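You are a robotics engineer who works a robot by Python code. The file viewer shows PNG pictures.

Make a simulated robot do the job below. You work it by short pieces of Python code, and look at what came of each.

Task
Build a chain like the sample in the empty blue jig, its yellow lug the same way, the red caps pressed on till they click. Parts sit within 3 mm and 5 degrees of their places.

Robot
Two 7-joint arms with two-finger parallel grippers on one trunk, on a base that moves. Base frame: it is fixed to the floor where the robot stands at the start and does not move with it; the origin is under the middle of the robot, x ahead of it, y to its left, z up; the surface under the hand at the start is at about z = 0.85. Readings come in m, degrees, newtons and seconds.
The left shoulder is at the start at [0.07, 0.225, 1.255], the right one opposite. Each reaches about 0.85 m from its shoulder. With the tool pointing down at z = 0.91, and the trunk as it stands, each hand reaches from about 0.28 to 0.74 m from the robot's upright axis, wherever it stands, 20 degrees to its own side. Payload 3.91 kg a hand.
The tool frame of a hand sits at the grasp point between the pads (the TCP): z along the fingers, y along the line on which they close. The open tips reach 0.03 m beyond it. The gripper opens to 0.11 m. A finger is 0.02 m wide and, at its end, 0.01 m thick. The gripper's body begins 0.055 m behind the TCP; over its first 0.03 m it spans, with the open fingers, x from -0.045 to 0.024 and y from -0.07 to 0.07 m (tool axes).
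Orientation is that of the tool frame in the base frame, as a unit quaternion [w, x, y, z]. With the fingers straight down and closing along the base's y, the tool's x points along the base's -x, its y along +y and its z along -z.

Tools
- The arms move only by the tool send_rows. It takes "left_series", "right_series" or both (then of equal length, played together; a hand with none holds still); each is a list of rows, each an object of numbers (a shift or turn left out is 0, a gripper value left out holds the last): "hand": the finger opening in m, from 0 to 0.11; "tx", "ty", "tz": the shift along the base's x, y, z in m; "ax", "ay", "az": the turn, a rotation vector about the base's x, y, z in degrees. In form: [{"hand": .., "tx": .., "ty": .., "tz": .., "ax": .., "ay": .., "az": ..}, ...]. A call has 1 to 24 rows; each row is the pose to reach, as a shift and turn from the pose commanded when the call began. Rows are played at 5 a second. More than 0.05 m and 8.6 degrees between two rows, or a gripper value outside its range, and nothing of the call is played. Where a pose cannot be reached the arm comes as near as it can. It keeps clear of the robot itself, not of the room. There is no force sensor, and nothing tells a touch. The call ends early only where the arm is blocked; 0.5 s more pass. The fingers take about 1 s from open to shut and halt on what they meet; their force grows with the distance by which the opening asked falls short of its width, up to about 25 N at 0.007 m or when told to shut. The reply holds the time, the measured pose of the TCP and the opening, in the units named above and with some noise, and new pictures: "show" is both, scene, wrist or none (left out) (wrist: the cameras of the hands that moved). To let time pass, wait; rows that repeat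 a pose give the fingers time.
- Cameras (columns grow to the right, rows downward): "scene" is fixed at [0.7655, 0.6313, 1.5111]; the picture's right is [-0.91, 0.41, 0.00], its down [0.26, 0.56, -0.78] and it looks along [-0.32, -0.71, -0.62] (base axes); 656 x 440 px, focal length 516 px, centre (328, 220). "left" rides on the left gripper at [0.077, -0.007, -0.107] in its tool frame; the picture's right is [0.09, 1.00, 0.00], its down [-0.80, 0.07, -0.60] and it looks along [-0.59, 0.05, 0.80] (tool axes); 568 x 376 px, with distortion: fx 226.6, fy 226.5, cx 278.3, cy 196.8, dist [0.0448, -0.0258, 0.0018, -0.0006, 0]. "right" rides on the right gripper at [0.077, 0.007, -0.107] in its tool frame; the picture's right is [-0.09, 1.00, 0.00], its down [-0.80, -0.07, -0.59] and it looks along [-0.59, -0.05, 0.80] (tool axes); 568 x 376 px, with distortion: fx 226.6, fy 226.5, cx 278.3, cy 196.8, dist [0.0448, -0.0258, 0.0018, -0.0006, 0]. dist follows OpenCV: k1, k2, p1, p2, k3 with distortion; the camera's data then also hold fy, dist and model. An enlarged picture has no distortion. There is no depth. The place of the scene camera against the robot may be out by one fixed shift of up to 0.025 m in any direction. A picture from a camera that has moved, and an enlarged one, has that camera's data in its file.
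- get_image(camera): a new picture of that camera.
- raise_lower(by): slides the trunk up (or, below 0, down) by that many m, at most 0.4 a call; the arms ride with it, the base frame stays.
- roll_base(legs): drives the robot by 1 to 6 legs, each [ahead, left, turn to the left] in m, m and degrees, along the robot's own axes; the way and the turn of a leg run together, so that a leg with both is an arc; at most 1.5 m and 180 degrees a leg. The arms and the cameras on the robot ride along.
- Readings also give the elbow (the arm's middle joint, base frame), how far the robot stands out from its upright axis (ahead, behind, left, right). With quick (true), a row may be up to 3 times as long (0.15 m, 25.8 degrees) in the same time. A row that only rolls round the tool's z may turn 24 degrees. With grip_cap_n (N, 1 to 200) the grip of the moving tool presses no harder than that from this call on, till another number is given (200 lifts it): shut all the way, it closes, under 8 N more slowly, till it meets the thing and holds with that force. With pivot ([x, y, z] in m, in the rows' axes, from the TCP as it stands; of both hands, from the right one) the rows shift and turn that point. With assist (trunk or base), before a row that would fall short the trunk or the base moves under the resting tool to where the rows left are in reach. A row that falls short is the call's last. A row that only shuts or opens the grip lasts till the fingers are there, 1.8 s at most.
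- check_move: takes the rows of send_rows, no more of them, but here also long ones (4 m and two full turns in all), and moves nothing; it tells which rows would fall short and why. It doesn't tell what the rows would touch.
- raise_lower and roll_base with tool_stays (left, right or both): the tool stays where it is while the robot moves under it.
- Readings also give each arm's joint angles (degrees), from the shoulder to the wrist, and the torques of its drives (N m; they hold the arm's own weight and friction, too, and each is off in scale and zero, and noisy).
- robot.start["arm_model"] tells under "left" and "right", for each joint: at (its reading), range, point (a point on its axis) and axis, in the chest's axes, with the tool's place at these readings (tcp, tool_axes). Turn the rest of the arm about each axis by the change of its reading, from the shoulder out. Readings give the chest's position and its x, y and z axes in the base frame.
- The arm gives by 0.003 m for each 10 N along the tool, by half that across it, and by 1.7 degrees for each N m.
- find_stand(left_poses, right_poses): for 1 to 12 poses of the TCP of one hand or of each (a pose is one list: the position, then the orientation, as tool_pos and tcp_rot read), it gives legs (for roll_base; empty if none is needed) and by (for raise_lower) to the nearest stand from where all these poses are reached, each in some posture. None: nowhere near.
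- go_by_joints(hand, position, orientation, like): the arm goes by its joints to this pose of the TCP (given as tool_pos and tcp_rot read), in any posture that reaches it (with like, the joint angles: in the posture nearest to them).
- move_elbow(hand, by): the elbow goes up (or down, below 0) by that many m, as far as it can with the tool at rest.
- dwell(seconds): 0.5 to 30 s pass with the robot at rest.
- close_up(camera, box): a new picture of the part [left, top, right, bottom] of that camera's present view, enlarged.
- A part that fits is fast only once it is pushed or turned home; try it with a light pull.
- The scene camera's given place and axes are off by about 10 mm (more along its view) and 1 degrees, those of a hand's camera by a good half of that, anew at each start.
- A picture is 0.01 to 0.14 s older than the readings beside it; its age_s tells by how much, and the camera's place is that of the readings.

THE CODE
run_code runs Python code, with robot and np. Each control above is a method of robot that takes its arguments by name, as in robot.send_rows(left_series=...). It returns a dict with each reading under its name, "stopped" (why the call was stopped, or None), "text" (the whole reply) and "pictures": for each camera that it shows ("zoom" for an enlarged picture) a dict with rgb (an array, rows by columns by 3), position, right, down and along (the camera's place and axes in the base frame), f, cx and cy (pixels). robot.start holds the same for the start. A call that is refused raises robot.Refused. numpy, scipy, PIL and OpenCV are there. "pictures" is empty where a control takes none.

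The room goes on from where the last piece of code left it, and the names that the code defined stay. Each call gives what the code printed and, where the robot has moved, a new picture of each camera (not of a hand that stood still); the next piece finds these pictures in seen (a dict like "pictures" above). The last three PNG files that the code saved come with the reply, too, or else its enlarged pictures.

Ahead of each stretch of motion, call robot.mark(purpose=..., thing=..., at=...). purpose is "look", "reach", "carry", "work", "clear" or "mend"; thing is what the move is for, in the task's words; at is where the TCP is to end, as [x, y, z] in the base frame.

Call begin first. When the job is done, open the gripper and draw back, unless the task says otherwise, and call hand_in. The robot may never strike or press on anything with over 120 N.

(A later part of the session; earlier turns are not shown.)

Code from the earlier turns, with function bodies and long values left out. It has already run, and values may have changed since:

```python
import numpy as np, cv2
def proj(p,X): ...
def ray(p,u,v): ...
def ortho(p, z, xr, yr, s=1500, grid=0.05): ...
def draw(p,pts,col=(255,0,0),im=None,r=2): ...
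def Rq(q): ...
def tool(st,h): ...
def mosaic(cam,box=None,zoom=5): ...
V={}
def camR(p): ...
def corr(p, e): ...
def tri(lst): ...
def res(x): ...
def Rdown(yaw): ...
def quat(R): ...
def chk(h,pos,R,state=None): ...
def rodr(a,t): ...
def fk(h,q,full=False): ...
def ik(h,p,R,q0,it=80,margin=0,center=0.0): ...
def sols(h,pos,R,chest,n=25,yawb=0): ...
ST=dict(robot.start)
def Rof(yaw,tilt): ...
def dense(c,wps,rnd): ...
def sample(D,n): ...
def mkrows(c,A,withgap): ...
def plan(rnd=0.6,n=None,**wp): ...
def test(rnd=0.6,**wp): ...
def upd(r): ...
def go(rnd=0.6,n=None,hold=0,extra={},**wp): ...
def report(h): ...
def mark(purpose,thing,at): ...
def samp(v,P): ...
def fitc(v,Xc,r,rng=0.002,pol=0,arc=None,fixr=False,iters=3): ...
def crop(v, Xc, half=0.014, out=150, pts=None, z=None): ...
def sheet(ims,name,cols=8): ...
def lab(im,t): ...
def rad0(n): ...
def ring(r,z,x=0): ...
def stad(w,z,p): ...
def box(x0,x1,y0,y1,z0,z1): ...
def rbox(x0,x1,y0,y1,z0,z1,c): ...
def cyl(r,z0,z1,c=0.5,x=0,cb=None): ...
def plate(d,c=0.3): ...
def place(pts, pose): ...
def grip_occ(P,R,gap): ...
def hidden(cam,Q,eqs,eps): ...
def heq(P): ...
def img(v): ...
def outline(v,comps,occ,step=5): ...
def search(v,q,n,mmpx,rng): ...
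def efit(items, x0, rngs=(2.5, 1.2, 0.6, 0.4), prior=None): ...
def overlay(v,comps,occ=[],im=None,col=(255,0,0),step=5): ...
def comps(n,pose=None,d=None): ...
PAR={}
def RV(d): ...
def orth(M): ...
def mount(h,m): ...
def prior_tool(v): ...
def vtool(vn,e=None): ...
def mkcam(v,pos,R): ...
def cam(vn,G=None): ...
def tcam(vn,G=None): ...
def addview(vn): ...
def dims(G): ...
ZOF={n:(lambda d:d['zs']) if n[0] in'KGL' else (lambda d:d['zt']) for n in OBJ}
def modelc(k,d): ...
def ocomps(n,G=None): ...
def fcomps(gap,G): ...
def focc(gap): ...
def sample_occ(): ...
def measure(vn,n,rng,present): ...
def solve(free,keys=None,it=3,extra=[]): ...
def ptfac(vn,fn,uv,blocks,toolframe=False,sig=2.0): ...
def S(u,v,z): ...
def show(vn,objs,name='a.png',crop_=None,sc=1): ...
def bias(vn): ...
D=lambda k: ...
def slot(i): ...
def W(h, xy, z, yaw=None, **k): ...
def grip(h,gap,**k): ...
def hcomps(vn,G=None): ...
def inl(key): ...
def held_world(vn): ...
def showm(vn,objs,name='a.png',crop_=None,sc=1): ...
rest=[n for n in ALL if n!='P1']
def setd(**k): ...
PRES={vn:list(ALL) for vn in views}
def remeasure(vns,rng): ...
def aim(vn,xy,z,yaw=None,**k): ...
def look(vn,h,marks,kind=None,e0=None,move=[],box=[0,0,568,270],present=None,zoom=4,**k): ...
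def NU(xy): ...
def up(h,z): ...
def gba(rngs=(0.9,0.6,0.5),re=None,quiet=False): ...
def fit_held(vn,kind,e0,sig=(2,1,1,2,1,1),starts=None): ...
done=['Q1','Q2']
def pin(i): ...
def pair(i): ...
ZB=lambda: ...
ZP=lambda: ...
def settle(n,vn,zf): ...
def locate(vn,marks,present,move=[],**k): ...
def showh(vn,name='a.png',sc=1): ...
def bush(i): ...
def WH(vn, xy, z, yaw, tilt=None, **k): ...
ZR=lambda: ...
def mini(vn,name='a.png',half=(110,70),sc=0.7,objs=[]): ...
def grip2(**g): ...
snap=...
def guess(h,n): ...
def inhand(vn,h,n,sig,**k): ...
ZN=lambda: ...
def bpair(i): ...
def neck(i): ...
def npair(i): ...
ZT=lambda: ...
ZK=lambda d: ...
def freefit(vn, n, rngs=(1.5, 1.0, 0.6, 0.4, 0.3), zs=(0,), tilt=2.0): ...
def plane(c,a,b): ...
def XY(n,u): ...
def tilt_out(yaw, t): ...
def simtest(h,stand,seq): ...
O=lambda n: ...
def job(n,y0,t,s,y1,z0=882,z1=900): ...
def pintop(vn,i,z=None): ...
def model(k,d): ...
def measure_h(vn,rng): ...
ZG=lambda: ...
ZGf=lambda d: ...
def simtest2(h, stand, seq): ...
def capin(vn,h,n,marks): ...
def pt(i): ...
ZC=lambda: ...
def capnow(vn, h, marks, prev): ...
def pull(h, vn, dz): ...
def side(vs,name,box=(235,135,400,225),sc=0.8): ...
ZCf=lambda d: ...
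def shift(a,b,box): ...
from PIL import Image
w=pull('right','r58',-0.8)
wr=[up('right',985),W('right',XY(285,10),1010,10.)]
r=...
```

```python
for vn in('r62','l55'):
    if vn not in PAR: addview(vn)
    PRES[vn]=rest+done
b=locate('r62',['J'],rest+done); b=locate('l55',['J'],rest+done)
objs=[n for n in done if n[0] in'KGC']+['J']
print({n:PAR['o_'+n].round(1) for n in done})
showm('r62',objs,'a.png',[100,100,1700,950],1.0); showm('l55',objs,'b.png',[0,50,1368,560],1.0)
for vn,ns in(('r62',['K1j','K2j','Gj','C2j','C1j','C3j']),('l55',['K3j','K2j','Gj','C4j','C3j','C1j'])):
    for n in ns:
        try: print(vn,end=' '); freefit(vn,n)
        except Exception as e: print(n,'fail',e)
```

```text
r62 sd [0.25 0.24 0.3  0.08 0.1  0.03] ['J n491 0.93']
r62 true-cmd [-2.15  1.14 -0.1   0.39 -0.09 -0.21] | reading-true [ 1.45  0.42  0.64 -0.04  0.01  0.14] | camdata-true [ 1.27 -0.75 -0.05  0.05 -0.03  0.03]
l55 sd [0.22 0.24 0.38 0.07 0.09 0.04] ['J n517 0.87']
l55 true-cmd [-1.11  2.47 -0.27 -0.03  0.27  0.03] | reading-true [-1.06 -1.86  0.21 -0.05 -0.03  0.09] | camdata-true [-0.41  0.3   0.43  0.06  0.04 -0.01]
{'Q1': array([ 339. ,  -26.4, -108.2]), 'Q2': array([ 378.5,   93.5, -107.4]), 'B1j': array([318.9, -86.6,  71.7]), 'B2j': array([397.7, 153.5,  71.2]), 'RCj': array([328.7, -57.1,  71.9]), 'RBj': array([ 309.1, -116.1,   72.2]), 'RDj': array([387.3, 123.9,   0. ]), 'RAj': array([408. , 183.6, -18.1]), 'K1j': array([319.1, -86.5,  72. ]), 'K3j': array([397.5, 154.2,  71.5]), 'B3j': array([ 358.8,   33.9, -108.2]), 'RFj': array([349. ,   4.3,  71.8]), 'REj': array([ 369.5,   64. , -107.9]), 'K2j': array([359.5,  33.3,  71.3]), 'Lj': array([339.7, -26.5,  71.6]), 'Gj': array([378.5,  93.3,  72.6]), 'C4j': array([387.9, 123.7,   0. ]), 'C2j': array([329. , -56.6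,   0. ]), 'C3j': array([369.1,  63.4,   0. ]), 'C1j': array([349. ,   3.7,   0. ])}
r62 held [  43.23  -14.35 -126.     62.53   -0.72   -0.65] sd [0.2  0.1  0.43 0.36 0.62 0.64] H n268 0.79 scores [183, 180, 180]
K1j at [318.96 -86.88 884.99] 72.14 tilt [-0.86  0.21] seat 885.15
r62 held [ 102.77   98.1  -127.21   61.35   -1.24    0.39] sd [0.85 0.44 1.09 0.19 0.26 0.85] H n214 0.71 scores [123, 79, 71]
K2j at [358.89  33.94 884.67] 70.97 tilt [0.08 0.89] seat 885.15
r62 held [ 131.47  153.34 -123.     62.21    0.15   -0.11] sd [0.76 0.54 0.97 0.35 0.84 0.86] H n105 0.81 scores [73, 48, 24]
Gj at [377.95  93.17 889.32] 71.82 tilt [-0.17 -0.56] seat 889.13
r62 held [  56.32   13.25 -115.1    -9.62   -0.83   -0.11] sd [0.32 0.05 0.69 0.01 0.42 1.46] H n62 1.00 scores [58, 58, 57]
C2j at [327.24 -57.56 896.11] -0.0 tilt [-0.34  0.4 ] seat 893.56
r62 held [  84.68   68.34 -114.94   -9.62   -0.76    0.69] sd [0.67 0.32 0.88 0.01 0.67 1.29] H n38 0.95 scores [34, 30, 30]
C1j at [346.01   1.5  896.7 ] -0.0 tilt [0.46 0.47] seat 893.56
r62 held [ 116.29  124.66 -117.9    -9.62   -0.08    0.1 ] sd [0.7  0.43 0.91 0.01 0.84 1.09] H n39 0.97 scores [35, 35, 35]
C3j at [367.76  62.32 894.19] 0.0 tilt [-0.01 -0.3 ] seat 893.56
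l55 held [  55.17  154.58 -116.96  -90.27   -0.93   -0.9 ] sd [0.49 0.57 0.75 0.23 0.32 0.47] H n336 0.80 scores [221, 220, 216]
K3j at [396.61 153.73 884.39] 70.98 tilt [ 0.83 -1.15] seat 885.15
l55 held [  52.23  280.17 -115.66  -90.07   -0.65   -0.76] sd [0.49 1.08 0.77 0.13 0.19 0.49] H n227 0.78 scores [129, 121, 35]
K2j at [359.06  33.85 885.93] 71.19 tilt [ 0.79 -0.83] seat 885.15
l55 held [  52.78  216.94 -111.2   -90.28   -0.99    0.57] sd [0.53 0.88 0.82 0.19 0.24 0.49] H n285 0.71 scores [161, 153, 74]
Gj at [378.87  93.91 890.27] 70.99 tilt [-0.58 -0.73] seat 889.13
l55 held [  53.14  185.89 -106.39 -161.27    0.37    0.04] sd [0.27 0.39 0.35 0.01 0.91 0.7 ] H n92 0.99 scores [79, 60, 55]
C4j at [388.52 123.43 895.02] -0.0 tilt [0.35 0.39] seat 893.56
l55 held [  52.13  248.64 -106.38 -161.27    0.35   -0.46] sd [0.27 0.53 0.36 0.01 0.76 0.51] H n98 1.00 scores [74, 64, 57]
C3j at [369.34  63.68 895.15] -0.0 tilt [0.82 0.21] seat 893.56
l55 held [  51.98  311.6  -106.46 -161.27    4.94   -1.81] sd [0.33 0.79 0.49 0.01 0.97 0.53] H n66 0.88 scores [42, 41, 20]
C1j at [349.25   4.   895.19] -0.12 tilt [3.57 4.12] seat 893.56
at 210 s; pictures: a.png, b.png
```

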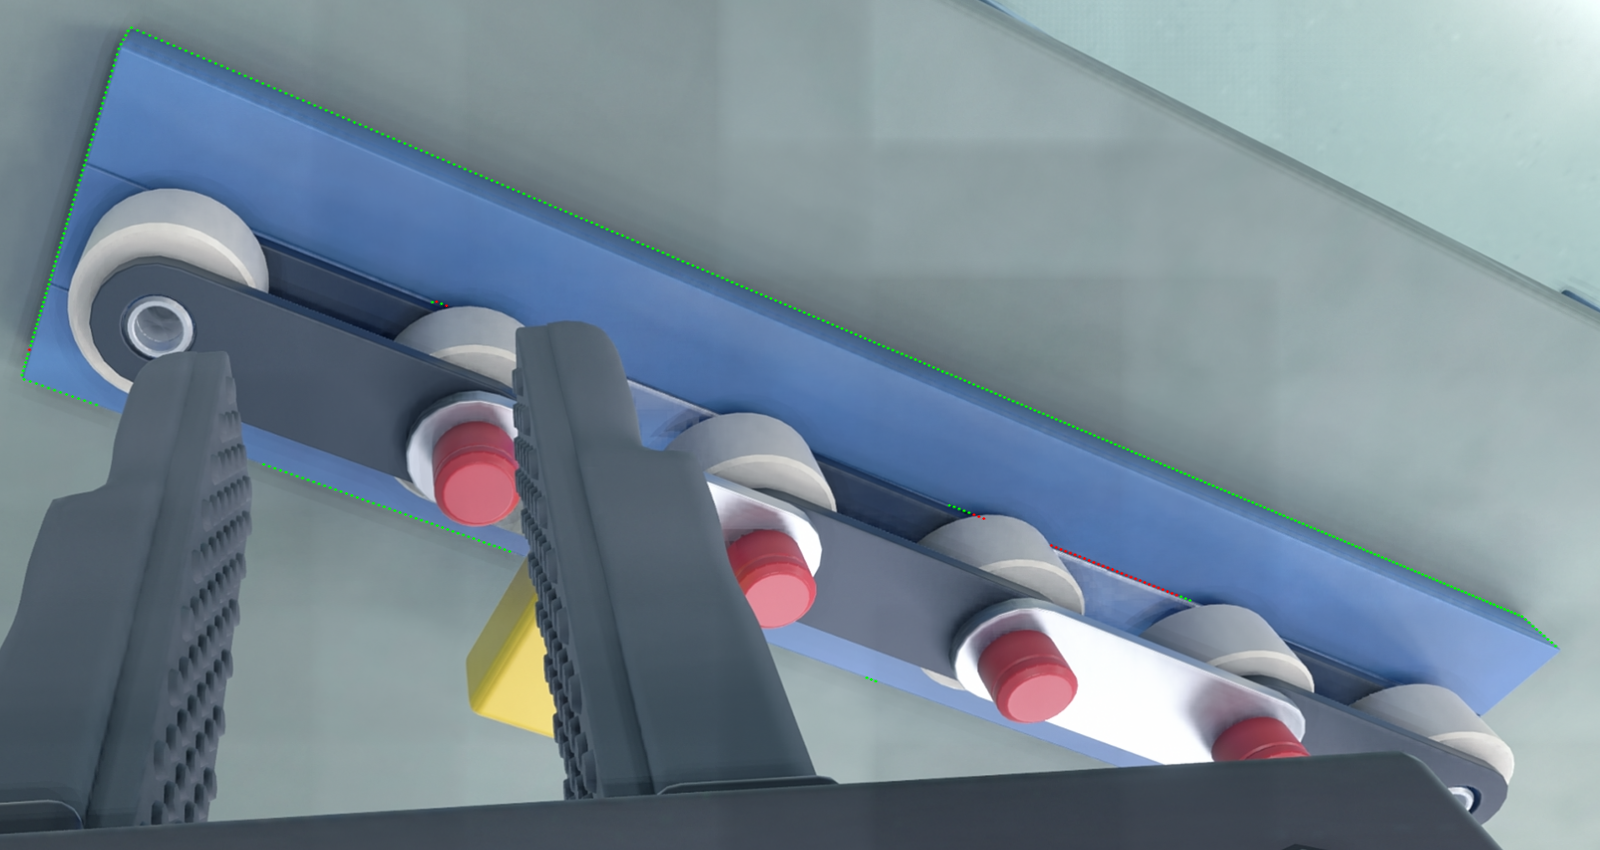

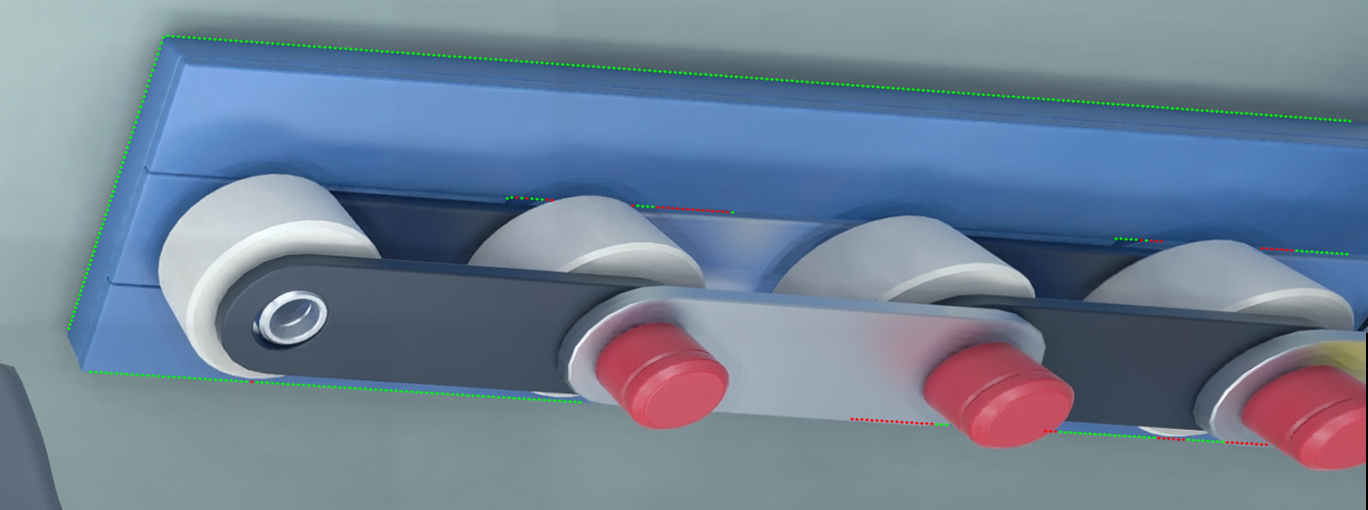

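```python
out=[]
ztop=ZC()+D('hc')
for vn,ii in(('r62',(2,3,4)),('l55',(5,4,3)),('l54',(5,2))):
    v=cam(vn); tiles=[]
    for i in ii:
        c=proj(v,np.r_[pt(i),ztop-6]/1000); x0,y0=int(c[0]-80),int(c[1]-80)
        big=cv2.copyMakeBorder(V[vn]['rgb'],0,200,0,200,cv2.BORDER_CONSTANT)
        im=np.ascontiguousarray(cv2.resize(big[y0:y0+160,x0:x0+160],None,fx=3,fy=3,interpolation=cv2.INTER_CUBIC))
        for z,rr,col in((ztop,6.3,(0,255,0)),(ZC(),7.6,(255,255,0))):
            for a in np.radians(np.arange(0,360,12)):
                q=proj(v,np.r_[pt(i)+rr*np.array([np.cos(a),np.sin(a)]),z]/1000)
                cv2.circle(im,(int((q[0]+.5-x0)*3),int((q[1]+.5-y0)*3)),2,col,-1)
        cv2.putText(im,'%s pin%d'%(vn,i),(5,20),0,0.7,(255,255,255),2); tiles.append(im)
    while len(tiles)<3: tiles.append(np.zeros_like(tiles[0]))
    out.append(np.hstack(tiles))
Image.fromarray(np.vstack(out)).save('a.png')
def tri2(a,pa,b,pb):
    A=np.zeros((3,3)); B=np.zeros(3)
    for vn,p in((a,pa),(b,pb)):
        v=cam(vn); d=ray(v,*p); d=d/np.linalg.norm(d); M=np.eye(3)-np.outer(d,d); A+=M; B+=M@v['position']
    return np.linalg.solve(A,B)*1000
print('cap4 top',tri2('r62',(1137,791),'l55',(1028,463)).round(2),'cap3 top',tri2('r62',(873,696),'l55',(1356,484)).round(2),'home',round(ztop,2))
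```

```text
cap4 top [367.8   61.91 905.53] cap3 top [348.35   2.51 905.36] home 906.15
at 210 s; pictures: a.png
```

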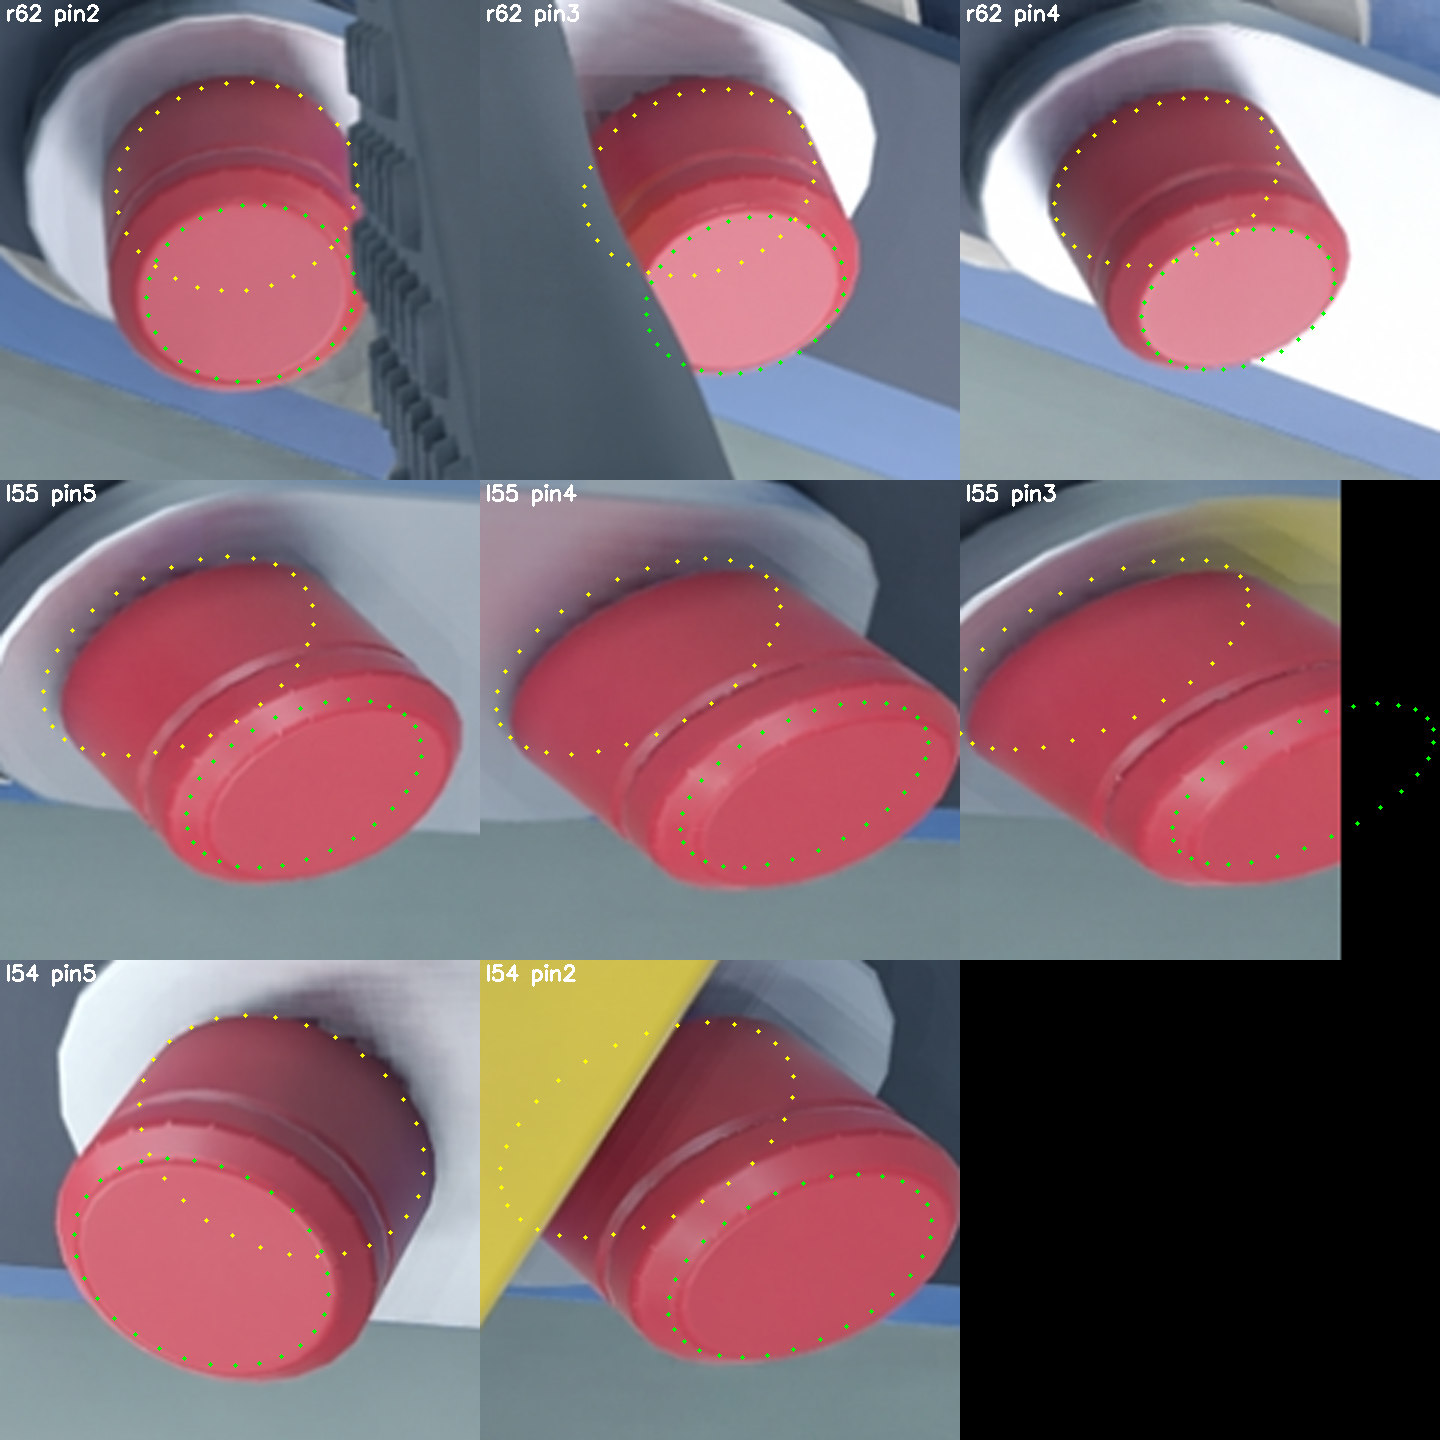

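```python
a=robot.start['pictures']['scene']['rgb']; b=robot.get_image(camera='scene')['pictures']['scene']['rgb']
Image.fromarray(np.hstack([a,b])).save('a.png')
g=lambda im,bx: cv2.cvtColor(np.ascontiguousarray(im[bx[1]:bx[3],bx[0]:bx[2]]),cv2.COLOR_RGB2GRAY).astype(np.float32)
for n,bx in(('sample',(130,170,232,365)),('rack end',(275,370,320,415))):
    print(n,np.round(cv2.phaseCorrelate(g(a,bx),g(b,bx))[0],2))
print(ST['left_finger_gap'],ST['right_finger_gap'],ST['left_tool_pos'],ST['right_tool_pos'])
```

```text
sample [-0.02 -0.04]
rack end [0.31 0.58]
0.0303 0.0302 [0.498, 0.2806, 1.001] [0.2752, -0.0804, 1.0116]
at 210 s; pictures: a.png
```

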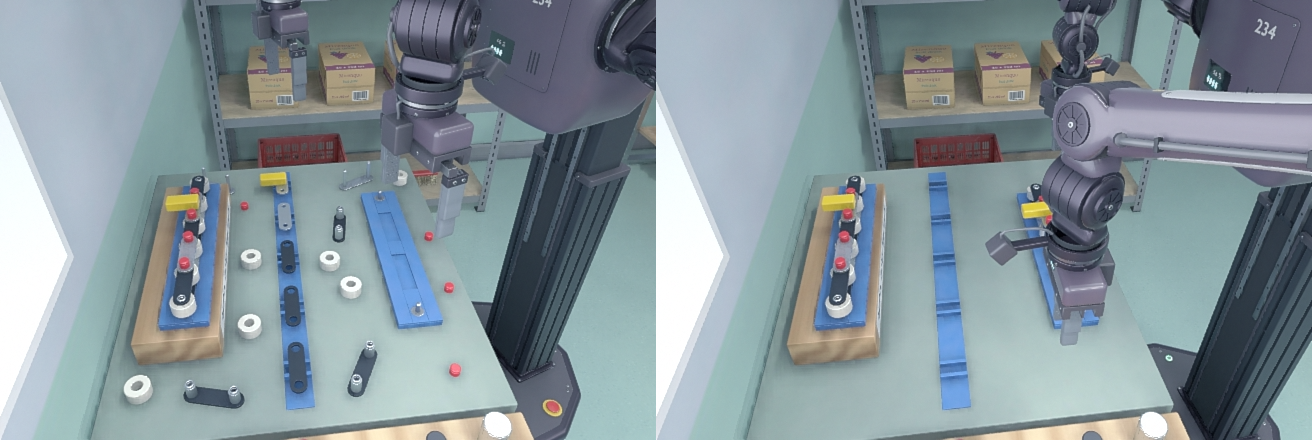

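Request:
hand_in()

```text
Handed in.
```

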